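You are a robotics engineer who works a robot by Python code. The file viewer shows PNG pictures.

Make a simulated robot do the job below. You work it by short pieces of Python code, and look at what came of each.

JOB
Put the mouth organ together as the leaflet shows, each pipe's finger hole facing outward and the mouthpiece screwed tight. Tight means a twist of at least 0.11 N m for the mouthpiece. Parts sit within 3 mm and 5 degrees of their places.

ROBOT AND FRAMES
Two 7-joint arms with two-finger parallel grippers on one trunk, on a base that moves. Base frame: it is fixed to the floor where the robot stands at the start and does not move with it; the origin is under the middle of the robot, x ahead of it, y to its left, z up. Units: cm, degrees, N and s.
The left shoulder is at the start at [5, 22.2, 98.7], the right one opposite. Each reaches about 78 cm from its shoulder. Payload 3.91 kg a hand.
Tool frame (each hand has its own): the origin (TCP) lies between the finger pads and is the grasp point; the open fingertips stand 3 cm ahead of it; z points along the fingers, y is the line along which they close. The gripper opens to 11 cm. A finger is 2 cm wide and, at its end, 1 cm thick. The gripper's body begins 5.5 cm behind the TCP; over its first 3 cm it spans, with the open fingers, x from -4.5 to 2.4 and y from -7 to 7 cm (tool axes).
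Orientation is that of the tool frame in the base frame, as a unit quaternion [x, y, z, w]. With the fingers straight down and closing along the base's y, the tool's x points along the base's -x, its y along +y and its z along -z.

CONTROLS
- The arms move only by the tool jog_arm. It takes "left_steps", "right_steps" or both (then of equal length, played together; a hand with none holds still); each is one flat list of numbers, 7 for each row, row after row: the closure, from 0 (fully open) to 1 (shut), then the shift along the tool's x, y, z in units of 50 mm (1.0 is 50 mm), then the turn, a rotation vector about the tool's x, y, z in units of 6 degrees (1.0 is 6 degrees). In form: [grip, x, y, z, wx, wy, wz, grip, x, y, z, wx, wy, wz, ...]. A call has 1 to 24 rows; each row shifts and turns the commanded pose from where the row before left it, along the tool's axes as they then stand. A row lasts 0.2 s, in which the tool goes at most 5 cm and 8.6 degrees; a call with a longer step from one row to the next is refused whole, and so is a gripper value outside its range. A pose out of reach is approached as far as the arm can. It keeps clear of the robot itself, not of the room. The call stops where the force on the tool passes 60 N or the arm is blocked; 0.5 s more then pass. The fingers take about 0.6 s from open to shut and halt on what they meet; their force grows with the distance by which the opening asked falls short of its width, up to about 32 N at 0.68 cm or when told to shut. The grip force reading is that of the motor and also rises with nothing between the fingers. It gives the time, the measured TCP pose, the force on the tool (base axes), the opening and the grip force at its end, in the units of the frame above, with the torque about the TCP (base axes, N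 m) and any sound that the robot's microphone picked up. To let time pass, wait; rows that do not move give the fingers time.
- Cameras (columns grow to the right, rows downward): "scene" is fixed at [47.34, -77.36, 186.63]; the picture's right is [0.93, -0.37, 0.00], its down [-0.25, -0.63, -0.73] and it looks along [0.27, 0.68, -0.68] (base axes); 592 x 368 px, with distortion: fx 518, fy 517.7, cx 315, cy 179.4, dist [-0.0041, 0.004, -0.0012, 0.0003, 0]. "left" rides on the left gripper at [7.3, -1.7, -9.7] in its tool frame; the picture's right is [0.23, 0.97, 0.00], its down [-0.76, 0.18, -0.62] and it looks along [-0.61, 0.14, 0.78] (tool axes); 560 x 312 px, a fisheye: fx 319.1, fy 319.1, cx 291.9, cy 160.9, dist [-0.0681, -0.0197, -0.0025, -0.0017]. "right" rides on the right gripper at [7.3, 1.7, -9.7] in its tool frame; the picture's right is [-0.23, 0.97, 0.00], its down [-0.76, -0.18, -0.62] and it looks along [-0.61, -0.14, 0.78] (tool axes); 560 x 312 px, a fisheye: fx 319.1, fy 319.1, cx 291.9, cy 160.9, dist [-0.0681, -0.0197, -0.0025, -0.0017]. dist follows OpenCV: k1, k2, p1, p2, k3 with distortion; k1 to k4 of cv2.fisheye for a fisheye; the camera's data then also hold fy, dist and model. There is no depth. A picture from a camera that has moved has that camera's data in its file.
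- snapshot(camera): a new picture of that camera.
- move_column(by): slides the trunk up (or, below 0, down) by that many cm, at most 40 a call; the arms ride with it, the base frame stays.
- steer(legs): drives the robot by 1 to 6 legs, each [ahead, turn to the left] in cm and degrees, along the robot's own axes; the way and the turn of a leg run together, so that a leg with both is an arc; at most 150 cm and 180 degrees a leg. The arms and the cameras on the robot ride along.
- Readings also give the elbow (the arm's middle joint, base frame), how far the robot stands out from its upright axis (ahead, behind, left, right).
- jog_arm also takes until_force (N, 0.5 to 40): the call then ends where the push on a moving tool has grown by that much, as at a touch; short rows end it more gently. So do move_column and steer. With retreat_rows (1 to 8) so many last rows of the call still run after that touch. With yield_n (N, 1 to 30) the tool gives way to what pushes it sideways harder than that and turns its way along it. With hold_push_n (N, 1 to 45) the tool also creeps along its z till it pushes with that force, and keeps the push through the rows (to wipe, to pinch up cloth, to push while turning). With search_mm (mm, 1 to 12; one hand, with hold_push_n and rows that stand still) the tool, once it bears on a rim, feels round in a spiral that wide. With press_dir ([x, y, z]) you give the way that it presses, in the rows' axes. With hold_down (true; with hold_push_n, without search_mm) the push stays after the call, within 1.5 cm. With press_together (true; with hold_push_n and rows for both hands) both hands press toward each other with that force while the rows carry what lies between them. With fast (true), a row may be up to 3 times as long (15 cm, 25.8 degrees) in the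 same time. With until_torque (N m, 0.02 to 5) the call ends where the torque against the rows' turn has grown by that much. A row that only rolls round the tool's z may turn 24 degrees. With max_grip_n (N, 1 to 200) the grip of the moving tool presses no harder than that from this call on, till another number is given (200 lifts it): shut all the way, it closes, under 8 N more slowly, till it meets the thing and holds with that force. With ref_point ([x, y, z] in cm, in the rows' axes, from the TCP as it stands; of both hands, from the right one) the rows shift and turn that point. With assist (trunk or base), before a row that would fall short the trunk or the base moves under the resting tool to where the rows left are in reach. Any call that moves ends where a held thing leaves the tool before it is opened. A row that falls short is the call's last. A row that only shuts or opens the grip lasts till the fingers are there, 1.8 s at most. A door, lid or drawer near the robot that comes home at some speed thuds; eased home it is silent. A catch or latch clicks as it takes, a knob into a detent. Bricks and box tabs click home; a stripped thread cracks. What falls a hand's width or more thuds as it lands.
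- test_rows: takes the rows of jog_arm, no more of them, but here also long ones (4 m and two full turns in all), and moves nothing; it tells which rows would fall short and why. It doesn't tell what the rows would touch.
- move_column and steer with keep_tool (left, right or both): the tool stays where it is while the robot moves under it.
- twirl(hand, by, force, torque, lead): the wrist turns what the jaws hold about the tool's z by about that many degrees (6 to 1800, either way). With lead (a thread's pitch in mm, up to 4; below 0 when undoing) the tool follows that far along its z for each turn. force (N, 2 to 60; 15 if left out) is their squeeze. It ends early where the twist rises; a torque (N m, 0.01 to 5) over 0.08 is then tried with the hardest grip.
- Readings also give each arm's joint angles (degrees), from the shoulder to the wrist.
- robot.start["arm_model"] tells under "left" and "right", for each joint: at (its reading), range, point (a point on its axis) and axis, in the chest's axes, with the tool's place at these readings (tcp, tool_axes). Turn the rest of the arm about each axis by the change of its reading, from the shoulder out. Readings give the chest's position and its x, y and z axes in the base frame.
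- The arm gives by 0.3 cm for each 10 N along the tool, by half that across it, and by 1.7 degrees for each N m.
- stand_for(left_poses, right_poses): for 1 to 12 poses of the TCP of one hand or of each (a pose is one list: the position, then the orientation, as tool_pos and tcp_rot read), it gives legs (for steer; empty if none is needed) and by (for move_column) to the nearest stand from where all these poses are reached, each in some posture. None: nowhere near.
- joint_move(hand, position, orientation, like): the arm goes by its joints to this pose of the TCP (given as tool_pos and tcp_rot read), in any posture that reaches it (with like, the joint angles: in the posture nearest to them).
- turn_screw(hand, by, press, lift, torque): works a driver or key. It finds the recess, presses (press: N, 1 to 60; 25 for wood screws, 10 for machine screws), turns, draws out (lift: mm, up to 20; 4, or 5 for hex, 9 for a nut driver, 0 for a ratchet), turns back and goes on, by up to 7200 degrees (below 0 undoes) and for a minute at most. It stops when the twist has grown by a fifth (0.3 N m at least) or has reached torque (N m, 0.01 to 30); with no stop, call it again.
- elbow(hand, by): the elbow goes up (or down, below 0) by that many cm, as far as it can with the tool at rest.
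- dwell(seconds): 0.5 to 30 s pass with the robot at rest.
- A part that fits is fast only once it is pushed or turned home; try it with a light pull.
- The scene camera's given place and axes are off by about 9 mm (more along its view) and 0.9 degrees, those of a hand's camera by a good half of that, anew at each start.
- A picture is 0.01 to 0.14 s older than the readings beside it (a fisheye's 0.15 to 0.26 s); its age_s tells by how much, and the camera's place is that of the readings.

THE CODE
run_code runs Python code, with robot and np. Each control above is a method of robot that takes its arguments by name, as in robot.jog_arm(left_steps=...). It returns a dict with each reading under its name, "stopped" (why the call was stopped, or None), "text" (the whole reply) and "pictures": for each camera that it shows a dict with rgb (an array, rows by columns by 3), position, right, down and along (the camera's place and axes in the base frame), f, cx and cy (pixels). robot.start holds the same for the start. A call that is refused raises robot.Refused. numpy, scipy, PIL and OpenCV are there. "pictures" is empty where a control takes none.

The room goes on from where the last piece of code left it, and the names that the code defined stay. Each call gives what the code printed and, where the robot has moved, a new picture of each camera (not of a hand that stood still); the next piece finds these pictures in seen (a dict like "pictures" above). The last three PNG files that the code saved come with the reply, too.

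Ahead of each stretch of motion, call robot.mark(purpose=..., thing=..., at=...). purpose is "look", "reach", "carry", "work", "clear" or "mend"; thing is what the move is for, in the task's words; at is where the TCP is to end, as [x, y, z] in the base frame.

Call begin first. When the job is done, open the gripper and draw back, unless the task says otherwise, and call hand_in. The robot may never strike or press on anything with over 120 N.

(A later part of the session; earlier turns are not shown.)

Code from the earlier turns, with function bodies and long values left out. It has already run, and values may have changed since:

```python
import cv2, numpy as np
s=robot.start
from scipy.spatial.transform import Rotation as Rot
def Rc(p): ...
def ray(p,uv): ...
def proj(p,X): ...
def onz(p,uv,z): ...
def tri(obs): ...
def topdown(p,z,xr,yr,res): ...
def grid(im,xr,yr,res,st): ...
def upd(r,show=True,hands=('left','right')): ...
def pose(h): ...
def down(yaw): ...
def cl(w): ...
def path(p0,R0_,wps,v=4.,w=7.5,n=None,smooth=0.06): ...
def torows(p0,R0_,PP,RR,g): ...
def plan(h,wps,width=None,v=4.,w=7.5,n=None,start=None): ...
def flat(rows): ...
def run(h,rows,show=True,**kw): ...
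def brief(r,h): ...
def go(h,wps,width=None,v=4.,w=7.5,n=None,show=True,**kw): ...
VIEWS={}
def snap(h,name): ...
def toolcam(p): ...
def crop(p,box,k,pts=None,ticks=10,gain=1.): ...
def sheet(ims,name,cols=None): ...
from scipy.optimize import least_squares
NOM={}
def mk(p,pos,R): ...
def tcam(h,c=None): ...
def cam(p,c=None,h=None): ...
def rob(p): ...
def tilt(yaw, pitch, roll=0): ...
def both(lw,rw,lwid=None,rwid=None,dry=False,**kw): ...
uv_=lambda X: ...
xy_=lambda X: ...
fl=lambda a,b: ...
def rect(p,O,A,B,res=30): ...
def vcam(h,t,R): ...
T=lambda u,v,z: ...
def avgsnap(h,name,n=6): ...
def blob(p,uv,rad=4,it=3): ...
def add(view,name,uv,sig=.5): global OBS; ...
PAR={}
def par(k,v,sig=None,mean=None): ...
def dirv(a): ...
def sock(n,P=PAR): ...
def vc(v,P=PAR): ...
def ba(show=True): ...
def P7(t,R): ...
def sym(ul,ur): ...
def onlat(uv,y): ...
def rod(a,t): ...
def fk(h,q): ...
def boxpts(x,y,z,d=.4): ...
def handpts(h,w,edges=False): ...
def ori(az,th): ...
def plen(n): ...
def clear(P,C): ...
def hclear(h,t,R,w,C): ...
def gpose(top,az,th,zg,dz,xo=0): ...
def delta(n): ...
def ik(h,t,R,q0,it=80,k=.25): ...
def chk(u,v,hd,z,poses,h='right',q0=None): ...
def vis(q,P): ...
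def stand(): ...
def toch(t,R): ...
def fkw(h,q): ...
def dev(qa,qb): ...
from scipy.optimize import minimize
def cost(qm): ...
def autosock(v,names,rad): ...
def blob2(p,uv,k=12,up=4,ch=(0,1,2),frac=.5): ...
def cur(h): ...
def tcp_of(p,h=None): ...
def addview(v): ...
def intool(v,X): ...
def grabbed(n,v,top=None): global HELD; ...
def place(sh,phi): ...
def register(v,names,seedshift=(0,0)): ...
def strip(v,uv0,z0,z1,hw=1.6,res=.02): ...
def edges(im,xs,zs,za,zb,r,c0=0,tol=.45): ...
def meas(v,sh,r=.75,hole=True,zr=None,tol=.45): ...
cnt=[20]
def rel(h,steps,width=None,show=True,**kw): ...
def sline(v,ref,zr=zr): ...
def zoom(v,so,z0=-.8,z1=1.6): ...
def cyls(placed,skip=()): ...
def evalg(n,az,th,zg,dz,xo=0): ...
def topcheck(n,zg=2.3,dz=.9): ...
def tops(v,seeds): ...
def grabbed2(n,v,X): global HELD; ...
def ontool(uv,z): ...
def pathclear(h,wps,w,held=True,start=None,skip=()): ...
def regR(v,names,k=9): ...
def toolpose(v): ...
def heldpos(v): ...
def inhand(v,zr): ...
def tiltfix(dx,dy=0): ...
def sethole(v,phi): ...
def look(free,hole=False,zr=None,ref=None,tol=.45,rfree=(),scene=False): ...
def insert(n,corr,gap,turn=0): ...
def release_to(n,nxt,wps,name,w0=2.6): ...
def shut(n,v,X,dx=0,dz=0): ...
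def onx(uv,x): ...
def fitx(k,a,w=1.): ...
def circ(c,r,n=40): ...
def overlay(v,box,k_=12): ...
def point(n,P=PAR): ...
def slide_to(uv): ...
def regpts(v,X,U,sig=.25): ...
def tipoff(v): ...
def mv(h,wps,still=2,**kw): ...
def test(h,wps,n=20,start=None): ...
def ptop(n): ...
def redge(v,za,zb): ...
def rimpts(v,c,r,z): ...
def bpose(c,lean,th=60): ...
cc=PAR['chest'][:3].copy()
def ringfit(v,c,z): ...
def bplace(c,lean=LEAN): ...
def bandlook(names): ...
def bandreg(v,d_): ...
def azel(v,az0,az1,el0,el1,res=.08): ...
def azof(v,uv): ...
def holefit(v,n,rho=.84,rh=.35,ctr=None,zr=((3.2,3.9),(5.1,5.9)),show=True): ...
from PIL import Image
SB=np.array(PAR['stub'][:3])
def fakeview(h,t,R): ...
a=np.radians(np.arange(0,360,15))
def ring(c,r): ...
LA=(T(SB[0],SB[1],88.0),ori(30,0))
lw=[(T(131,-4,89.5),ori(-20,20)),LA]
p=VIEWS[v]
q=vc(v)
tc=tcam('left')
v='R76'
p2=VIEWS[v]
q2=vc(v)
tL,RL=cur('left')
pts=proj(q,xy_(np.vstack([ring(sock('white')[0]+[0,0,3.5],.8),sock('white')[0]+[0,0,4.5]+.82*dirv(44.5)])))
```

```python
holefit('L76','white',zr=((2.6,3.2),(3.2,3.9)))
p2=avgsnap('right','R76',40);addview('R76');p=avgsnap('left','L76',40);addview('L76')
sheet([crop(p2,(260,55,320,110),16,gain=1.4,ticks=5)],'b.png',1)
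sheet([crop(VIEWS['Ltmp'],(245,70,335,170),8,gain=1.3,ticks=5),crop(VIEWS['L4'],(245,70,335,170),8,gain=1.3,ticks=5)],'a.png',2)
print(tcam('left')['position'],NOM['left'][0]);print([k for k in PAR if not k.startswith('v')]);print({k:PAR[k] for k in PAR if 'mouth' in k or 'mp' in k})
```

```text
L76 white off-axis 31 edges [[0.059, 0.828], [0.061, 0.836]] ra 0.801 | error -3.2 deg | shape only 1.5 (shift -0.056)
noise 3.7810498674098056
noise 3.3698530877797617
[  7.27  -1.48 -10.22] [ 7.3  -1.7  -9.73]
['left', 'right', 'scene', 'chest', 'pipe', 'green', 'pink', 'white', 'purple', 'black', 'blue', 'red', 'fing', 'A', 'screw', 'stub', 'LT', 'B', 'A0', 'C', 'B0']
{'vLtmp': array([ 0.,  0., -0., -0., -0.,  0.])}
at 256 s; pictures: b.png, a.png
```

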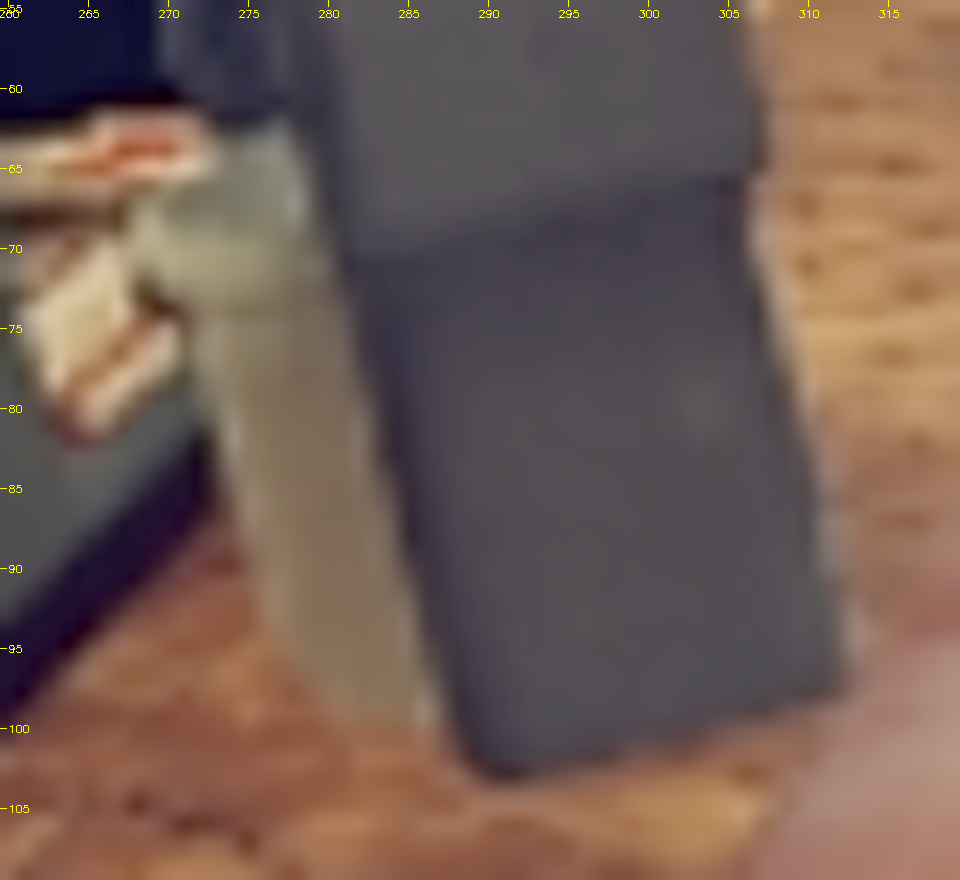

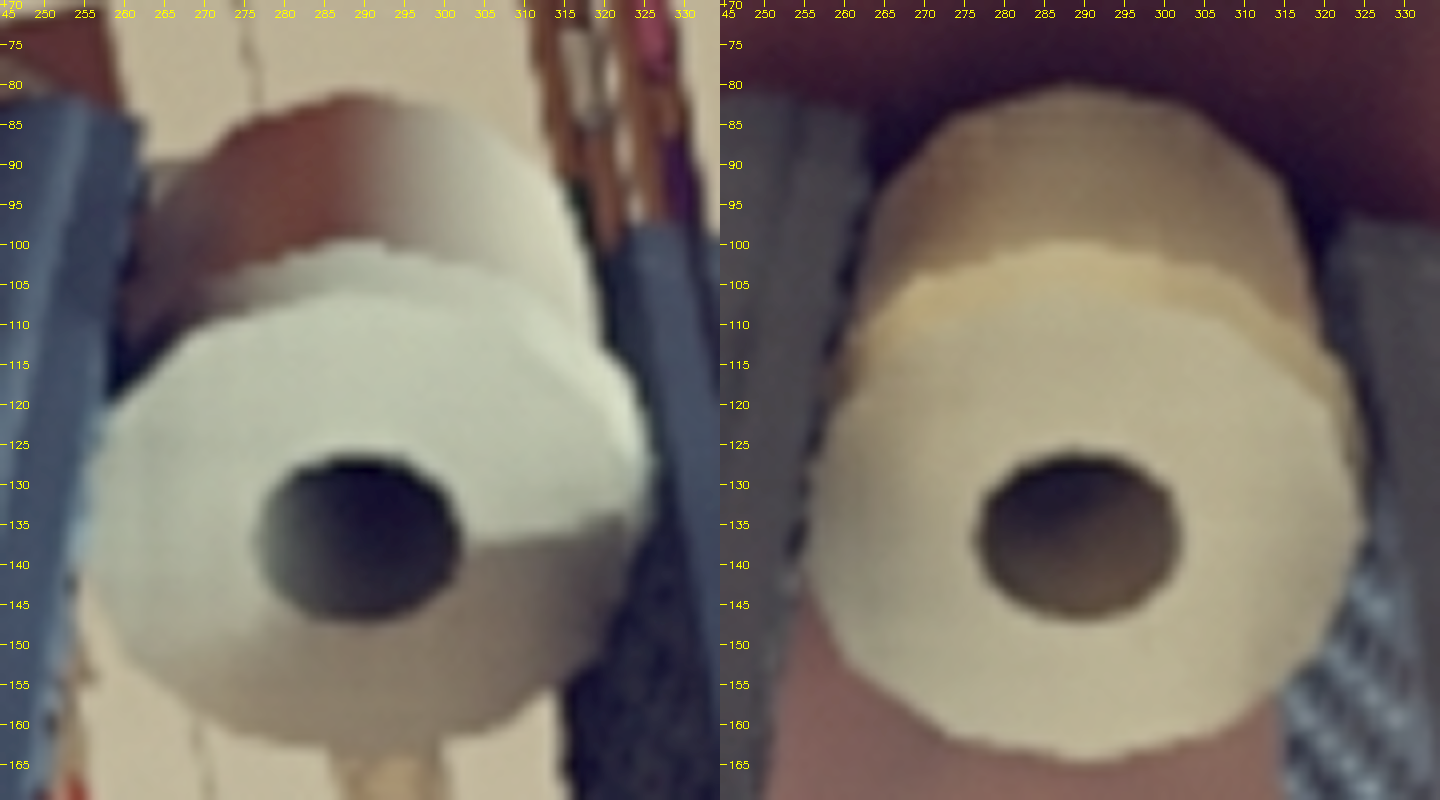

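```python
tc=tcam('left');q2=vc('R76');tL,RL=cur('left')
top=np.array([(288.3,106.2),(269,110.5),(257,122.5),(254.3,138.5),(260.3,152),(273.5,161),(290,164.3),(307,161),(318.5,151),(323.5,137),(320,121.5),(306.5,110.3)])
def MP(p,r,dz,k):
    an=np.radians(p[5]-30*np.array(k,float));P=np.c_[r*np.cos(an),r*np.sin(an),np.full(len(an),dz)]
    return Rot.from_rotvec(np.radians([p[3],p[4],0])).apply(P)+p[:3]
def pr(P,p): return proj(q2,tL+RL.apply(P))+p[10:12]
def dpoly(U,pts):
    h=cv2.convexHull((U*100).astype('f4'));return np.array([cv2.pointPolygonTest(h,(float(x*100),float(y*100)),True)/100 for x,y in pts])
def dpoly(U,pts):
    from scipy.spatial import ConvexHull
    e=ConvexHull(U).equations;return (np.array(pts)@e[:,:2].T+e[:,2]).max(1)
K=np.arange(12)
def res(p,useR=1):
    rf,rb,hf,H=p[6:10]
    r=[(proj(tc,MP(p,rf,0,K))-top).ravel()/.5,(proj(tc,MP(p,rf,hf,[0,1,-1]))-[(288.5,99.3),(270,103.7),(307,103.3)]).ravel()/.5,
       (proj(tc,MP(p,rb,H,[0,1,-1,-2]))-[(288.8,81),(274,85),(303.5,84),(314.3,93)]).ravel()/.5,(proj(tc,MP(p,0,0,[0]))-[289.3,136.6]).ravel()/.2]
    B=np.vstack([MP(p,rb,hf,K),MP(p,rb,H,K)]);F=np.vstack([MP(p,rf,0,K),MP(p,rf,hf,K)])
    r+=[dpoly(proj(tc,B),[(319,109),(261,105)])/.5]
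    r+=[useR*dpoly(pr(B,p),[(271.3,76),(272.9,83),(274.8,90),(276.3,95),(283,100)])/.4,useR*dpoly(pr(F,p),[(275,73.5),(267.7,70)])/.4,useR*dpoly(pr(MP(p,rf,0,K),p),[(274,69.3),(275,62.8)])/.5]
    r+=[(p[10:12]-[-.2,-1.4])/.8,p[3:5]/[1,3],[p[1]/.1]]
    return np.concatenate(r)
for u_ in(0,1):
    o=least_squares(res,[0,0,.6,0,0,-12,1.45,1.3,.4,2.6,0,0],args=(u_,));print(np.round(o.x,2).tolist(),'rms',np.sqrt(np.mean(o.fun**2)).round(2));print('  sd',np.sqrt(np.diag(np.linalg.inv(o.jac.T@o.jac))).round(2))
    print('  bottom centre',MP(o.x,0,o.x[9],[0]))
MPP=o.x;p_=MPP
A=np.vstack([MP(p_,p_[6],0,K),MP(p_,p_[6],p_[8],K),MP(p_,p_[7],p_[9],K)])
sheet([crop(VIEWS['R76'],(260,55,325,145),10,np.vstack([pr(A,p_),proj(q2,xy_(ring(SB,.95)))+p_[10:12]])[::1][:60],gain=1.4,ticks=5),crop(VIEWS['Ltmp'],(245,70,335,170),9,proj(tc,A)[:30],gain=1.3,ticks=5)],'b.png',2)
```

```text
[0.32, -0.0, 0.09, 0.02, -0.57, -14.47, 1.38, 1.32, 0.55, 2.49, -0.2, -1.4] rms 0.69
  sd [0.47 0.1  0.7  0.28 0.7  0.24 0.09 0.09 0.05 0.18 0.8  0.8 ]
  bottom centre [[ 0.29 -0.    2.58]]
[0.25, 0.01, 0.19, -0.33, -2.21, -14.41, 1.39, 1.33, 0.49, 2.71, -1.24, -1.16] rms 1.11
  sd [0.04 0.01 0.07 0.25 0.55 0.24 0.01 0.02 0.02 0.04 0.54 0.59]
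  bottom centre [[0.15 0.03 2.9 ]]
at 256 s; pictures: b.png
```

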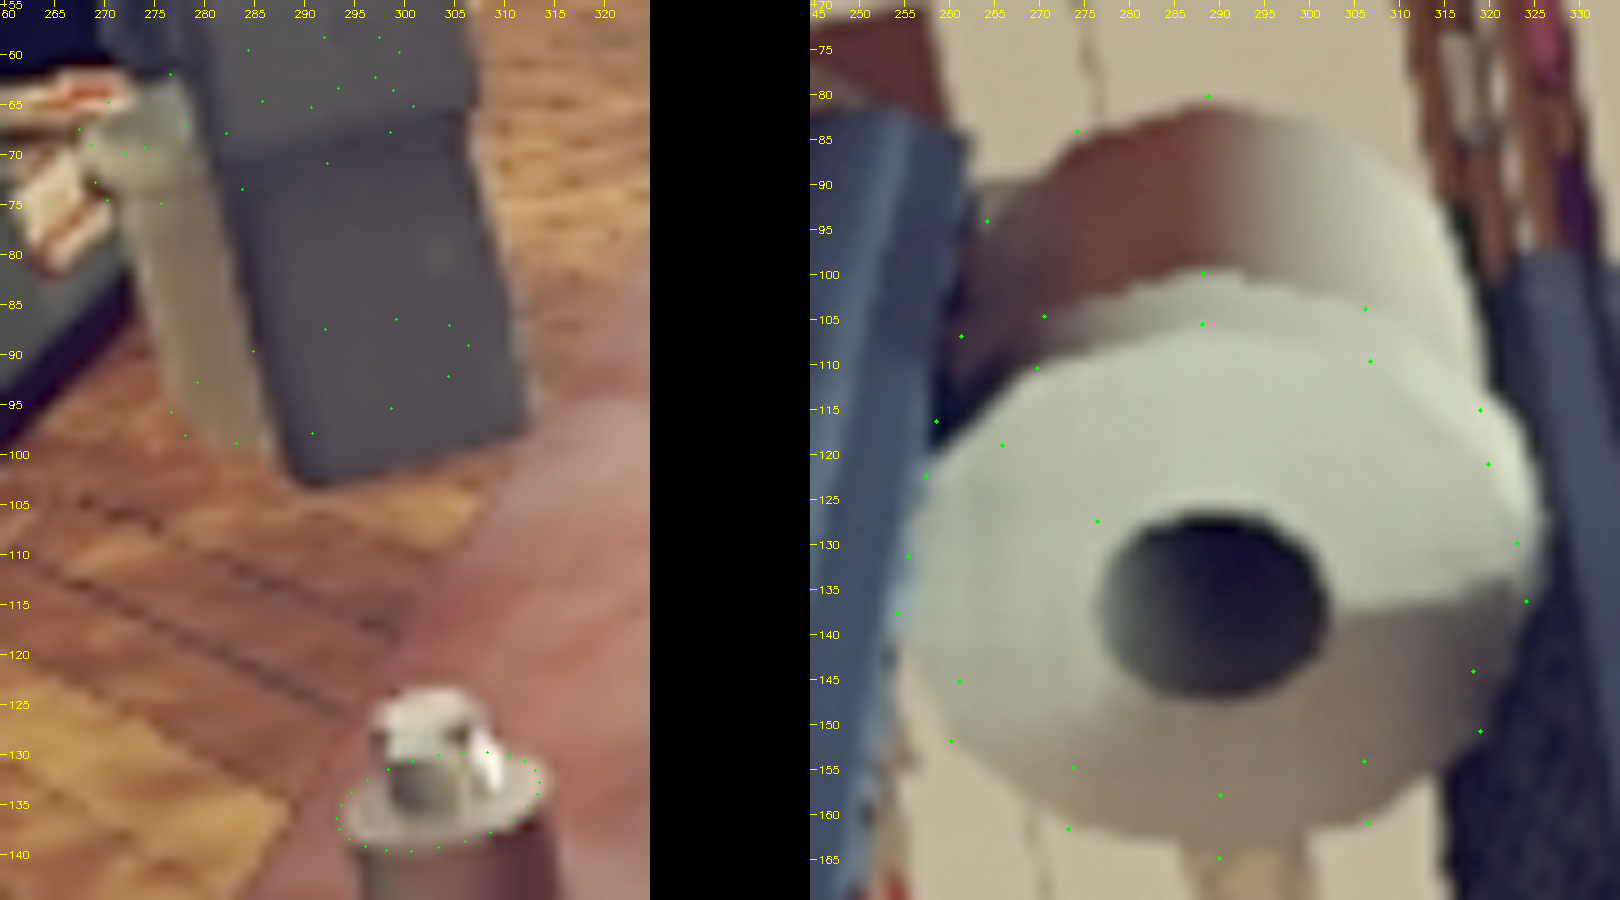

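```python
def hit(c,uv,ax,val):
    d=np.array(ray(c,uv)).ravel()[-3:];o=c['position'];return o+d*(val-o[ax])/d[ax]
for uv in[(80,169),(487,235),(64,187),(45,236),(50,232),(505,287)]:
    print(uv,hit(tc,uv,2,-5.5),hit(tc,uv,0,2.4),hit(tc,uv,0,1.))
sheet([crop(VIEWS['L76'],(20,150,110,260),6,gain=1.8),crop(VIEWS['L76'],(450,202,540,312),6,gain=1.8),crop(VIEWS['R76'],(440,180,530,290),6,gain=1.5)],'a.png',3)
s=avgsnap('scene','S76',20)
sheet([crop(s,(320,60,480,200),7,gain=1.4)],'b.png',1)
# earlier views in which one hand's camera saw the other hand
print([k for k in VIEWS if k[0]=='L'])
```

```text
Traceback (most recent call last):
  File "code123", line 4, in <module>
    print(uv,hit(tc,uv,2,-5.5),hit(tc,uv,0,2.4),hit(tc,uv,0,1.))
             ~~~^^^^^^^^^^^^^^
  File "code123", line 2, in hit
    d=np.array(ray(c,uv)).ravel()[-3:];o=c['position'];return o+d*(val-o[ax])/d[ax]
               ~~~^^^^^^
  File "code2", line 7, in ray
    if p['model']=='fisheye': n=cv2.fisheye.undistortPoints(pt,K(p),np.array(p['dist'],float))
                                                               ~^^^
TypeError: 'numpy.ndarray' object is not callable
at 256 s; pictures: none, as the robot has not moved
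```

```python
K12=np.arange(12)
def K(p): return np.array([[p['f'],0,p['cx']],[0,p.get('fy',p['f']),p['cy']],[0,0,1.]])
import types,dis
for nm,f in list(globals().items()):
    if isinstance(f,types.FunctionType) and f.__globals__ is globals():
        g={i.argval for i in dis.get_instructions(f) if i.opname=='LOAD_GLOBAL'}&{'top','pr','res','MP','A','ring','hit','SB','RP','LA','a','tc'}
        if g: print(nm,g)
def ring(c,r):
    a_=np.radians(np.arange(0,360,15));return np.array(c)+r*np.c_[np.cos(a_),np.sin(a_),0*a_]
for uv in[(80,169),(487,235),(64,187),(45,236),(50,232),(505,287)]:
    print(uv,hit(tc,uv,2,-5.5),hit(tc,uv,0,2.4),hit(tc,uv,0,1.))
sheet([crop(VIEWS['L76'],(20,150,110,260),6,gain=1.8),crop(VIEWS['L76'],(450,202,540,312),6,gain=1.8),crop(VIEWS['R76'],(440,180,530,290),6,gain=1.5)],'a.png',3)
s76=avgsnap('scene','S76',20)
sheet([crop(s76,(320,60,480,200),7,gain=1.4)],'b.png',1)
print([k for k in VIEWS if k[0]=='L'])
```

```text
res {'tc', 'top', 'MP', 'pr'}
ring {'a'}
(80, 169) [ 2.14 -5.58 -5.5 ] [ 2.4  -5.37 -5.74] [ 1.   -6.49 -4.45]
(487, 235) [ 2.1   5.78 -5.5 ] [ 2.4   5.37 -5.77] [ 1.    7.34 -4.49]
(64, 187) [ 1.25 -6.45 -5.5 ] [ 2.4  -5.51 -6.4 ] [ 1.   -6.66 -5.3 ]
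(45, 236) [-2.16 -8.93 -5.5 ] [ 2.4  -5.33 -7.78] [ 1.   -6.44 -7.08]
(50, 232) [-1.64 -8.37 -5.5 ] [ 2.4  -5.25 -7.64] [ 1.   -6.33 -6.9 ]
(505, 287) [-1.55 10.84 -5.5 ] [ 2.4   5.31 -7.62] [ 1.    7.27 -6.87]
noise 0.7410279292808295
['L1', 'L2', 'L3', 'L4', 'L5', 'L6', 'L7', 'L8', 'L9', 'L10', 'L21', 'L22', 'L23', 'Ltmp', 'L30', 'L33', 'L34', 'L35', 'L36', 'L39', 'L40', 'L41', 'L42', 'L45', 'L46', 'L47', 'L48', 'L51', 'L52', 'L53', 'L54', 'L57', 'L58', 'L59', 'L60', 'L63', 'L64', 'L65', 'L66', 'L73', 'L74', 'La', 'Lb', 'L76']
at 256 s; pictures: a.png, b.png
```

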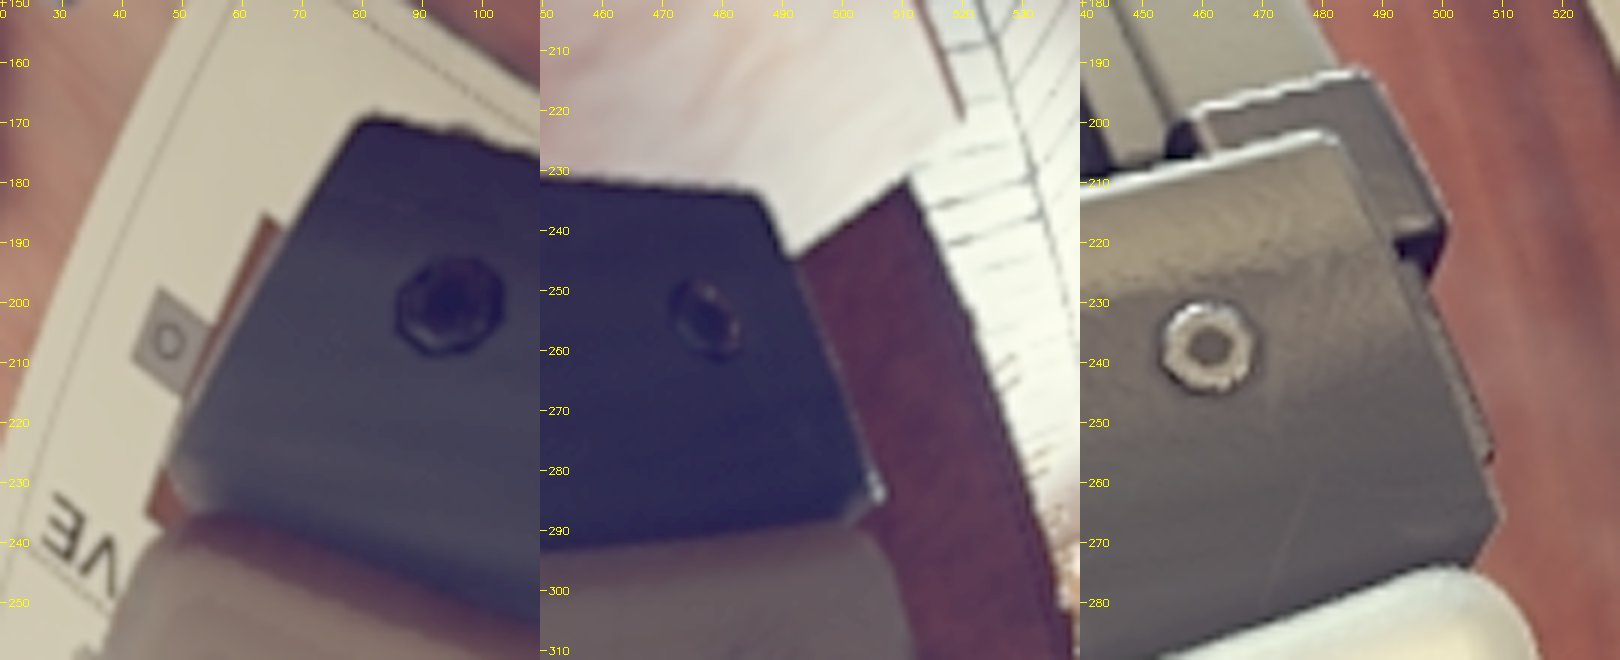

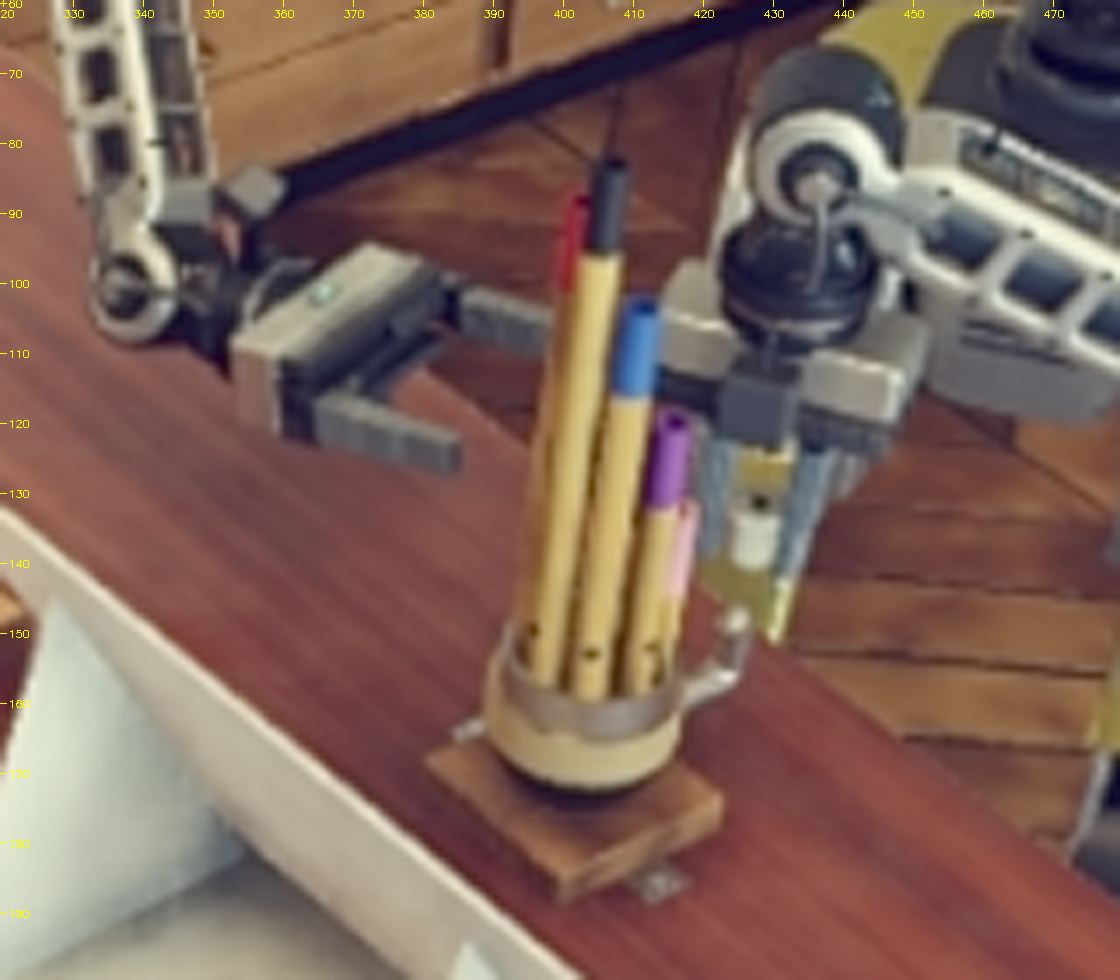

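```python
tL,RL=toolpose('L76')
MB=np.array([.17,.03,2.9]);MAX=Rot.from_rotvec(np.radians([-.2,-1.5,0]))
SBL=tL+RL.apply([-.02,.06,7.15]);print(uv_(SBL))
def mpose(az,h):  # mouthpiece upright, its bottom h above the collar
    R=ori(az,0)*MAX.inv();return SBL+[0,0,h]-R.apply(MB),R
g=mpose(35,1.6);print(uv_(g[0]))
robot.mark(purpose='carry',thing='mouthpiece',at=[float(x) for x in mpose(35,.6)[0]])
r=mv('left',[g],still=3,v=1.2,start=(tL,RL))
p2=avgsnap('right','R77',30);addview('R77');p=avgsnap('left','L77',10);addview('L77')
t1,R1=toolpose('L77');print(uv_(t1),uv_(t1+R1.apply(MB))-uv_(SBL))
q2=vc('R77')
pts=proj(q2,xy_(np.vstack([ring(SB,.95)[::2],ring(SB+[0,0,1.6],1.31)[::2],ring(SB+[0,0,4.3],1.37)[::4]])))
sheet([crop(p2,(265,65,330,150),11,gain=1.4,ticks=5),crop(p2,(265,65,330,150),11,pts,gain=1.4,ticks=5)],'b.png',2)
Image.fromarray(cv2.resize(p2['rgb'],None,fx=2,fy=2,interpolation=cv2.INTER_CUBIC)).save('r.png')
```

```text
[133.16   4.64  80.89]
[132.94   4.51  85.38]
time: 257.0
left_tool_pos: [129.2, 31.12, 85.27]
left_tcp_rot: [0.918, 0.395, 0.012, -0.007]
left_ft_force: [0.2, 0.2, 0.3]
left_mean force: [-0.22, -0.02, 0.13]
left_ft_torque: [-0.01, -0.02, 0.02]
left_grip_width: 2.66
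left_grip_force: 18.8
left_joint angles: [46.6, -0.6, -72.3, 93.8, 47.4, -105.8, 83.2]
left_elbow: [152.58, 15.36, 97.91]
left joints allow a turn about the tool's z of: [270.0, -100.0]
robot x, y, heading: [157.33, 48.66, -135.4]
chest position: [157.55, 48.5, 117.81]
stops so far: 2
noise 3.3939668773982343
noise 3.931985287719322
[132.81   4.5   85.32] [-0.13 -0.01  1.54]
at 257 s; pictures: scene, left, b.png, r.png
```

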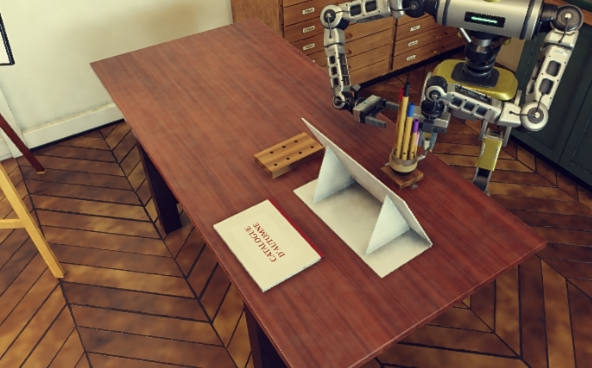

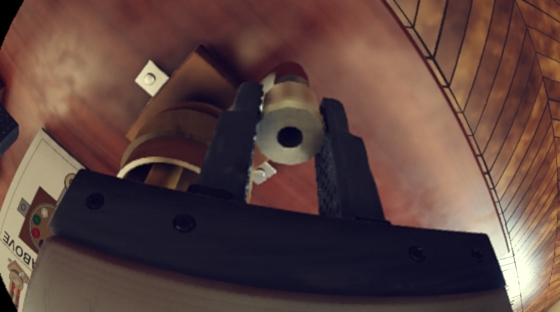

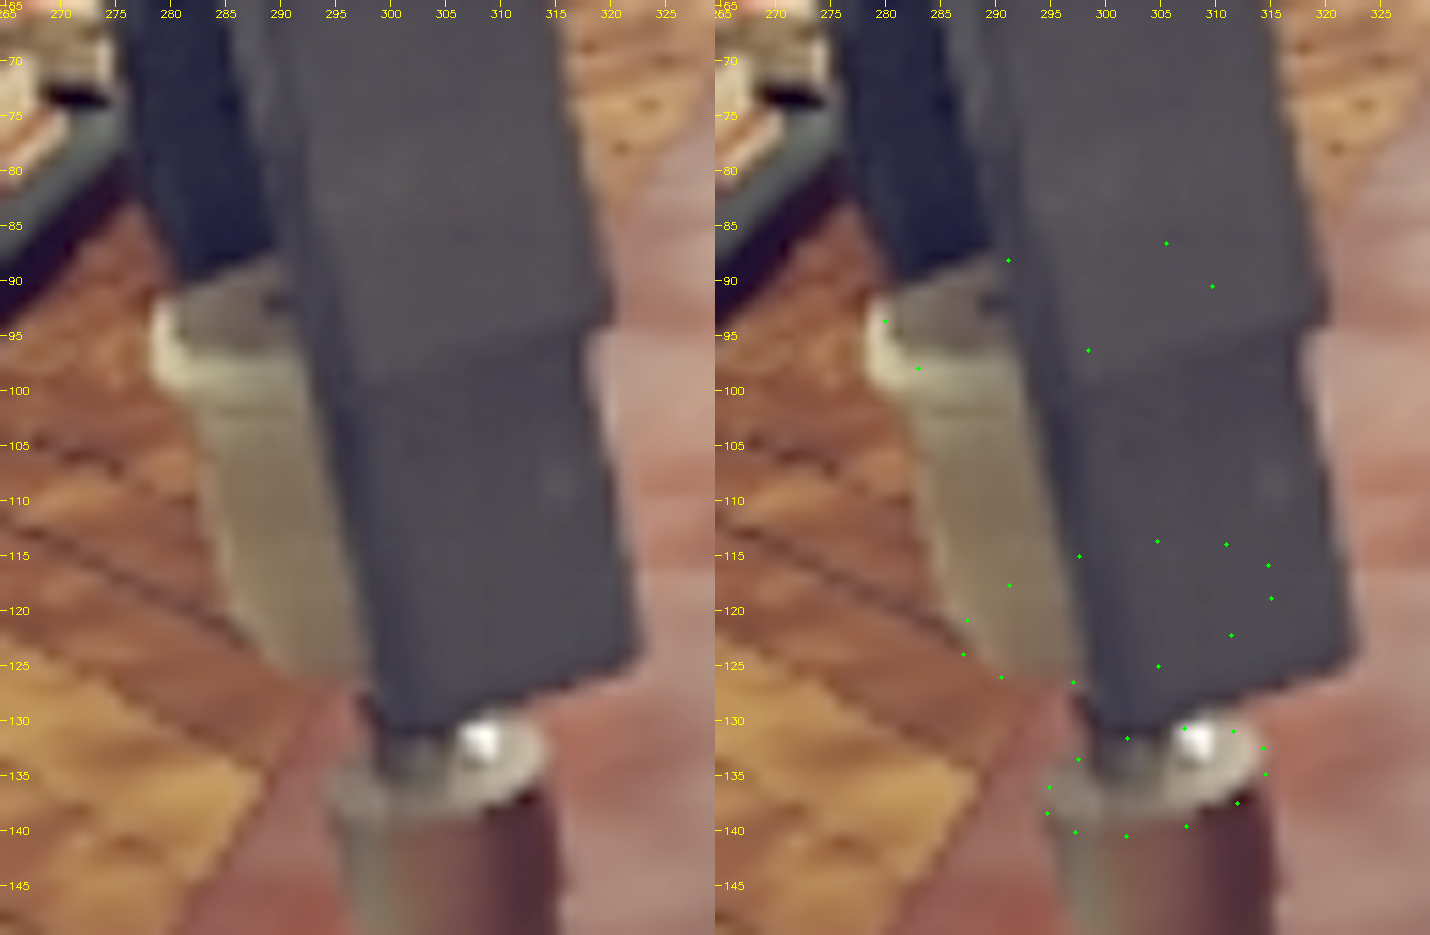

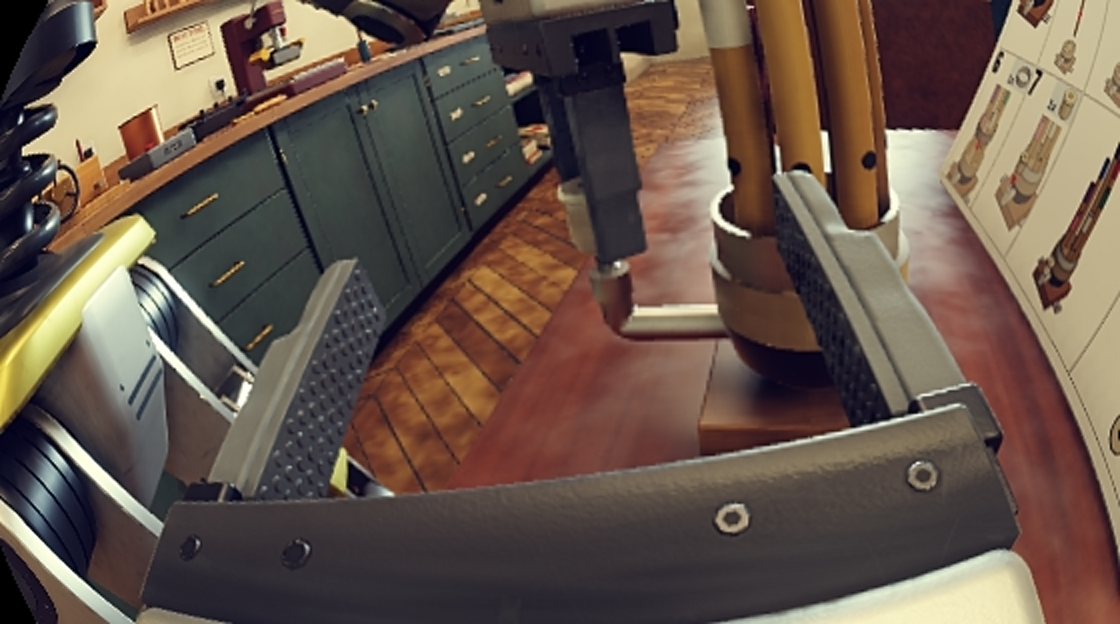

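```python
r=rel('left',[[-.03,-.02,-.3]]+[[0,0,-.12]]*11,until_force=2.5)
t1,R1=cur('left');print(uv_(t1),uv_(t1+R1.apply(MB))-uv_(SBL))
def look(n,h):
    p2=avgsnap('right','R%d'%n,20);addview('R%d'%n);q2=vc('R%d'%n)
    pts=proj(q2,xy_(np.vstack([ring(SB,.95)[::2],ring(SB+[0,0,h],1.31)[::2],ring(SB+[0,0,h+2.7],1.37)[::4]])))+[-.8,-1]
    sheet([crop(p2,(270,80,340,160),10,gain=1.4,ticks=5),crop(p2,(270,80,340,160),10,pts,gain=1.4,ticks=5)],'b.png',2)
    Image.fromarray(cv2.resize(p2['rgb'],None,fx=2,fy=2,interpolation=cv2.INTER_CUBIC)).save('r.png')
look(78,(t1+R1.apply(MB)-SBL)[2])
```

```text
time: 259.1
left_tool_pos: [129.25, 31.0, 84.39]
left_tcp_rot: [0.918, 0.395, 0.012, -0.006]
left_ft_force: [-0.9, 0.1, 0.8]
left_ft_torque: [-0.01, 0.01, 0.0]
left_grip_width: 2.65
left_grip_force: 18.5
left_joint angles: [48.5, 0.4, -75.6, 93.0, 49.6, -102.5, 84.5]
left_elbow: [152.14, 14.51, 98.42]
left joints allow a turn about the tool's z of: [270.0, -100.0]
robot x, y, heading: [157.32, 48.66, -135.4]
chest position: [157.55, 48.51, 117.84]
stops so far: 2
stopped in row 8 (left hand): the force on the tool changed by as much as was asked; the commanded pose now lies on the row's line, as far along as the tool got
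[132.87   4.37  84.43] [-0.07 -0.15  0.65]
noise 4.947321870861368
at 259 s; pictures: scene, left, b.png, r.png
```

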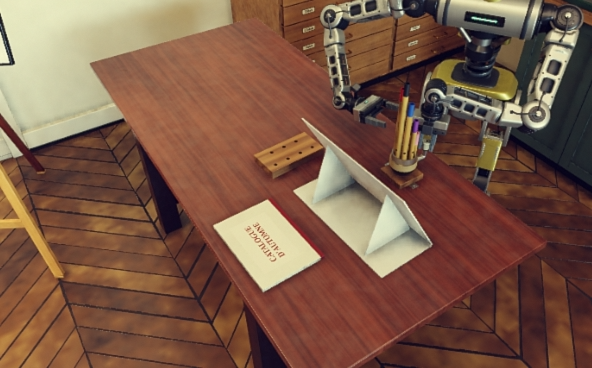

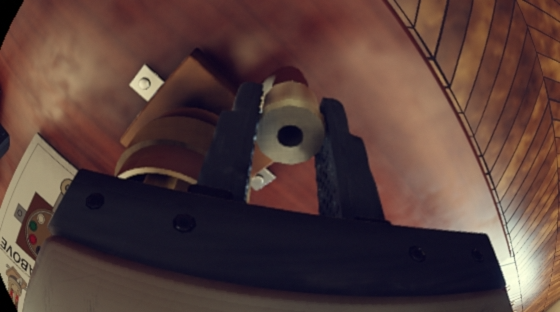

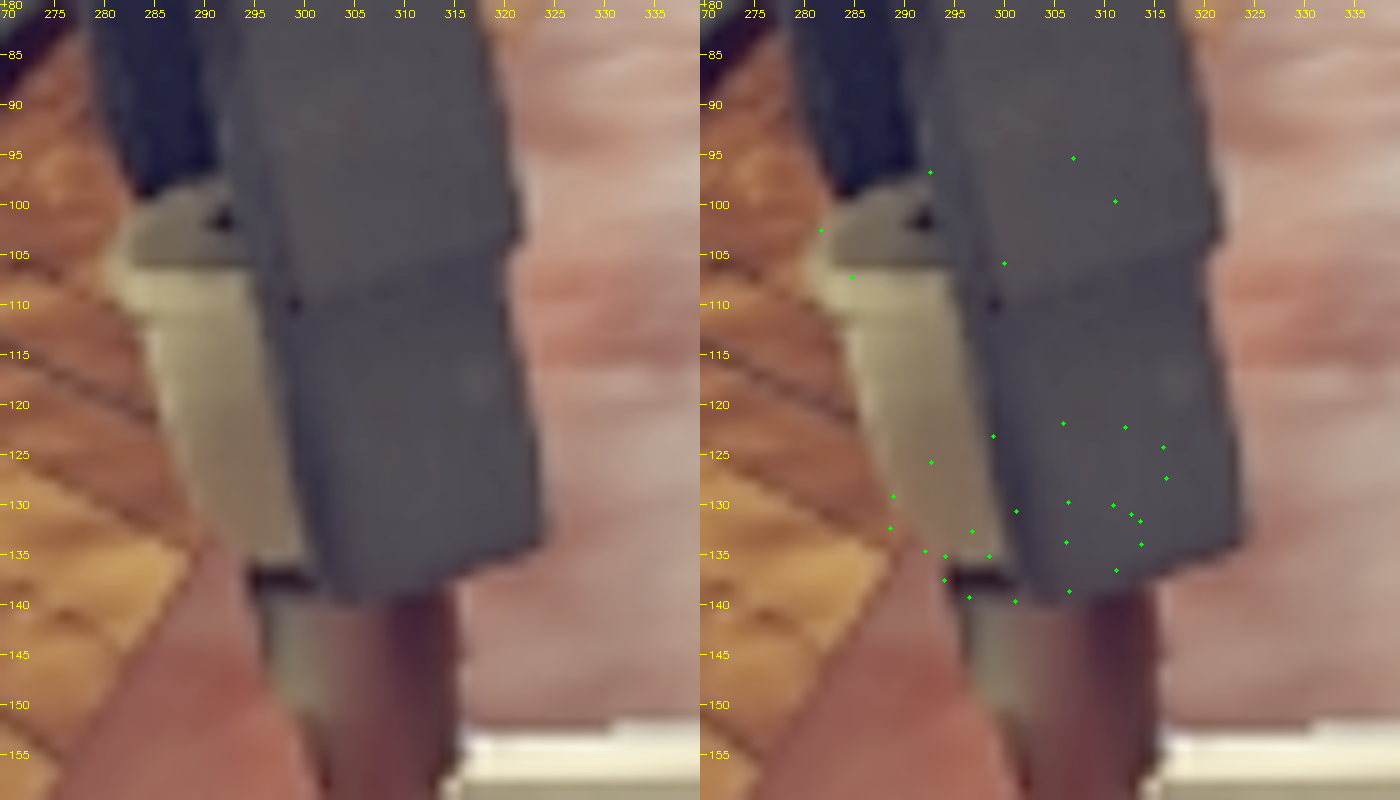

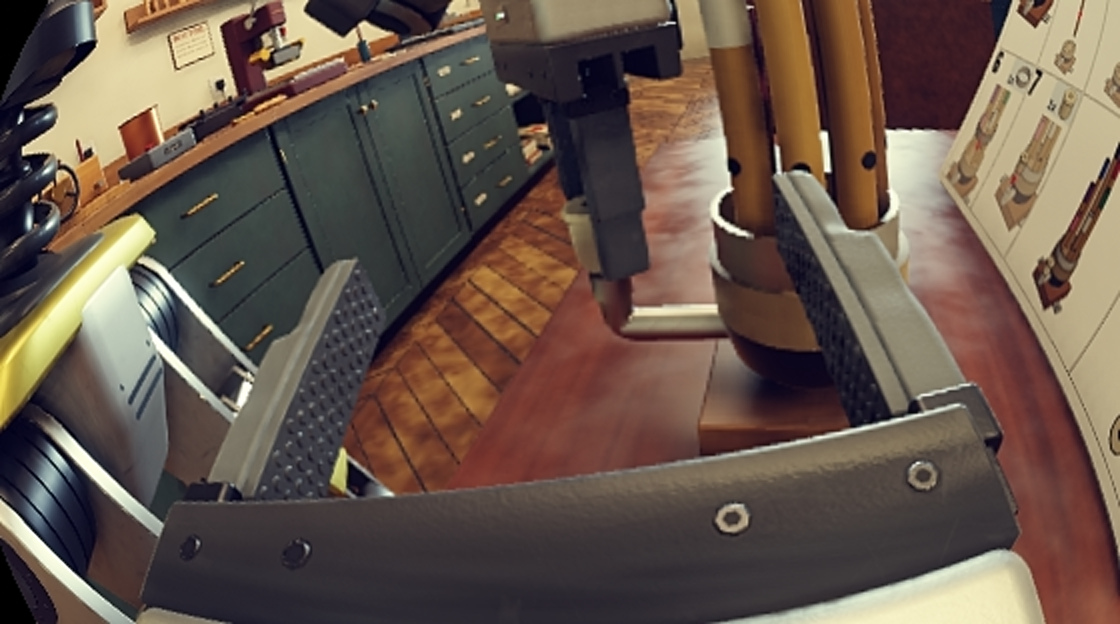

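```python
robot.mark(purpose='work',thing='mouthpiece',at=[float(x) for x in SBL+[0,0,2.9]])
axm=MAX.apply([0,0,1.])
rows=[[1,0,0,0]+list(axm*8/6)]*10+[[1,0,0,0,0,0,0]]*2
r=run('left',rows,hold_push_n=4,until_torque=.09,ref_point=[float(x) for x in MB])
t1,R1=cur('left');print(uv_(t1),uv_(t1+R1.apply(MB))-uv_(SBL))
def azof(R): x=uv_(R.apply([1.,0,0]));return np.degrees(np.arctan2(x[1],x[0]))
print(azof(R1))
look(79,(t1+R1.apply(MB)-SBL)[2])
```

```text
time: 261.6
left_tool_pos: [129.23, 31.63, 84.44]
left_tcp_rot: [0.958, -0.287, 0.012, 0.003]
left_ft_force: [0.3, 2.8, 5.2]
left_mean force: [-0.41, 2.99, 3.09]
left_ft_torque: [-0.05, -0.11, 0.05]
left_grip_width: 2.65
left_grip_force: 18.6
left_joint angles: [59.2, 0.6, -87.1, 92.4, 59.7, -94.7, 12.0]
left_elbow: [150.1, 12.27, 102.82]
left joints allow a turn about the tool's z of: [190.0, -180.0]
robot x, y, heading: [157.32, 48.67, -135.4]
chest position: [157.57, 48.54, 117.84]
stops so far: 2
[132.99   4.94  84.43] [-0.02  0.12  0.65]
-44.95244162155343
noise 4.739439206996215
at 262 s; pictures: scene, left, b.png, r.png
```

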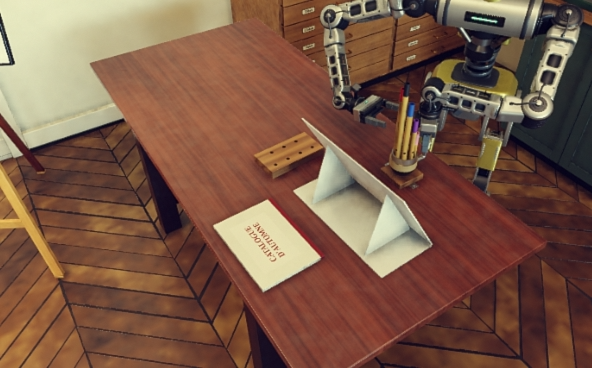

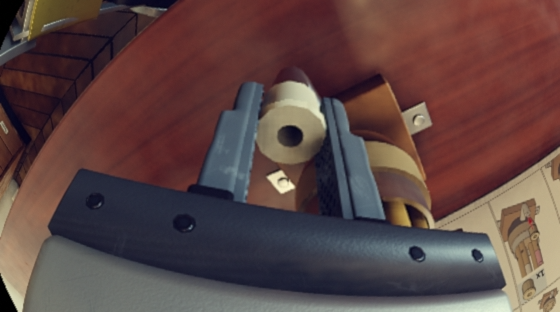

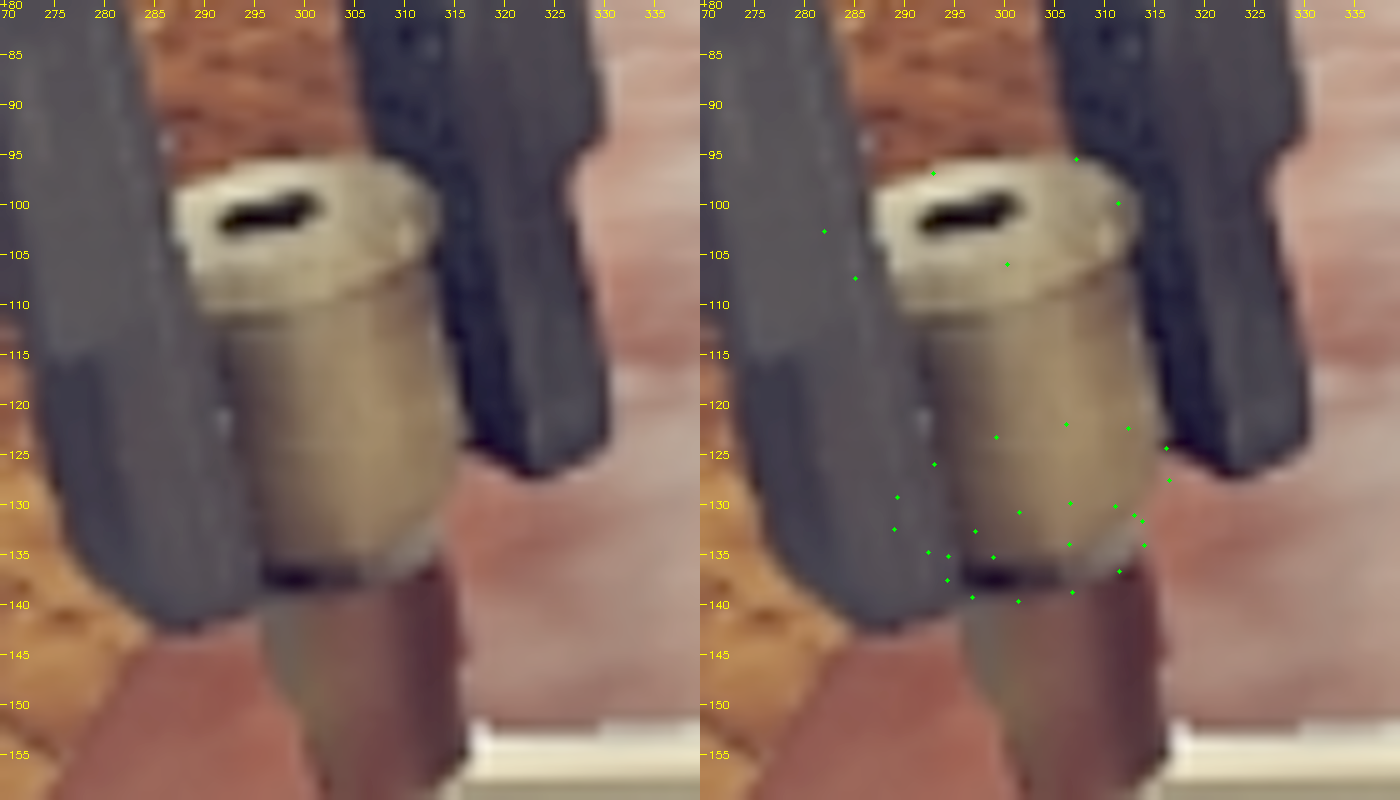

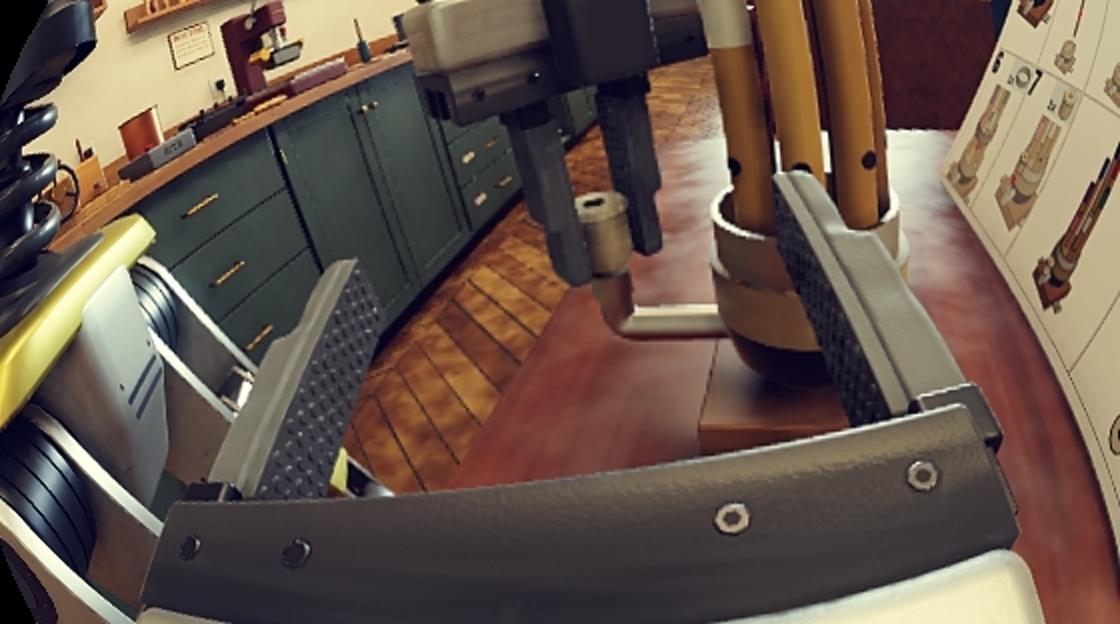

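```python
def holec(v):
    G=VIEWS[v]['rgb'][115:165,268:312].astype(float).mean(2);G=cv2.GaussianBlur(G,(0,0),.7)
    best=None;tt=np.linspace(0,2*np.pi,48,endpoint=False)
    from scipy.ndimage import map_coordinates as mc
    def sc(c): return -np.sum(np.sqrt(np.clip(mc(G,[c[1]+11.8*np.sin(tt),c[0]+14.4*np.cos(tt)],order=1,mode='nearest')-mc(G,[c[1]+9.2*np.sin(tt),c[0]+11.6*np.cos(tt)],order=1,mode='nearest'),0,None)))
    c0=min(([x,y] for x in range(15,29) for y in range(12,38)),key=sc);o=minimize(sc,c0,method='Nelder-Mead');return o.x+[268,115]
avgsnap('left','L79',6);hc=holec('L79');print(holec('Ltmp'),holec('L77'),hc,hit(tc,hc,2,.19))
xt=hit(tc,hc,2,.19);d=np.array([xt[0],xt[1],0])+R1.inv().apply([0,.045,.1])
Rz=lambda a_:Rot.from_euler('z',a_,degrees=True)
w1=np.degrees((MAX*Rz(-8)).as_rotvec())/6
go=cl(3.7)
rows=[[go,0,0,0,0,0,0],[go]+list(d/5)+list(w1)]+[[go,0,0,0,0,0,-x/6] for x in(22,23,23,14)]+[[go,0,0,0,0,0,0]]*2
r=run('left',rows)
t1,R1=cur('left');print(uv_(t1),azof(R1),R1.apply([0,0,100]))
avgsnap('left','L80',6);hc=holec('L80');print(hc,hit(tc,hc,2,.19),hit(tc,hc,0,0))
look(80,.65)
```

```text
noise 2.9442984542051405
[289.47 136.82] [289.4  136.78] [289.72 135.6 ] [0.32 0.02 0.19]
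time: 264.0
left_tool_pos: [129.59, 31.36, 84.46]
left_tcp_rot: [0.879, 0.477, 0.001, 0.0]
left_ft_force: [0.5, -0.1, 0.6]
left_mean force: [-0.15, -0.42, -0.15]
left_ft_torque: [-0.01, 0.0, -0.01]
left_grip_width: 3.71
left_grip_force: 0.0
left_joint angles: [44.8, -0.3, -73.1, 94.3, 44.4, -105.1, 93.4]
left_elbow: [152.96, 15.55, 97.14]
left joints allow a turn about the tool's z of: [280.0, -90.0]
robot x, y, heading: [157.33, 48.66, -135.4]
chest position: [157.51, 48.57, 117.9]
stops so far: 2
[133.24   4.63  84.46] 45.3970488196675 [   0.2     0.14 -100.  ]
noise 1.80505685372866
[287.2  140.88] [ 0.05 -0.02  0.19] [ 0.   -0.01  0.26]
noise 4.5773591516497785
at 264 s; pictures: scene, left, b.png, r.png
```

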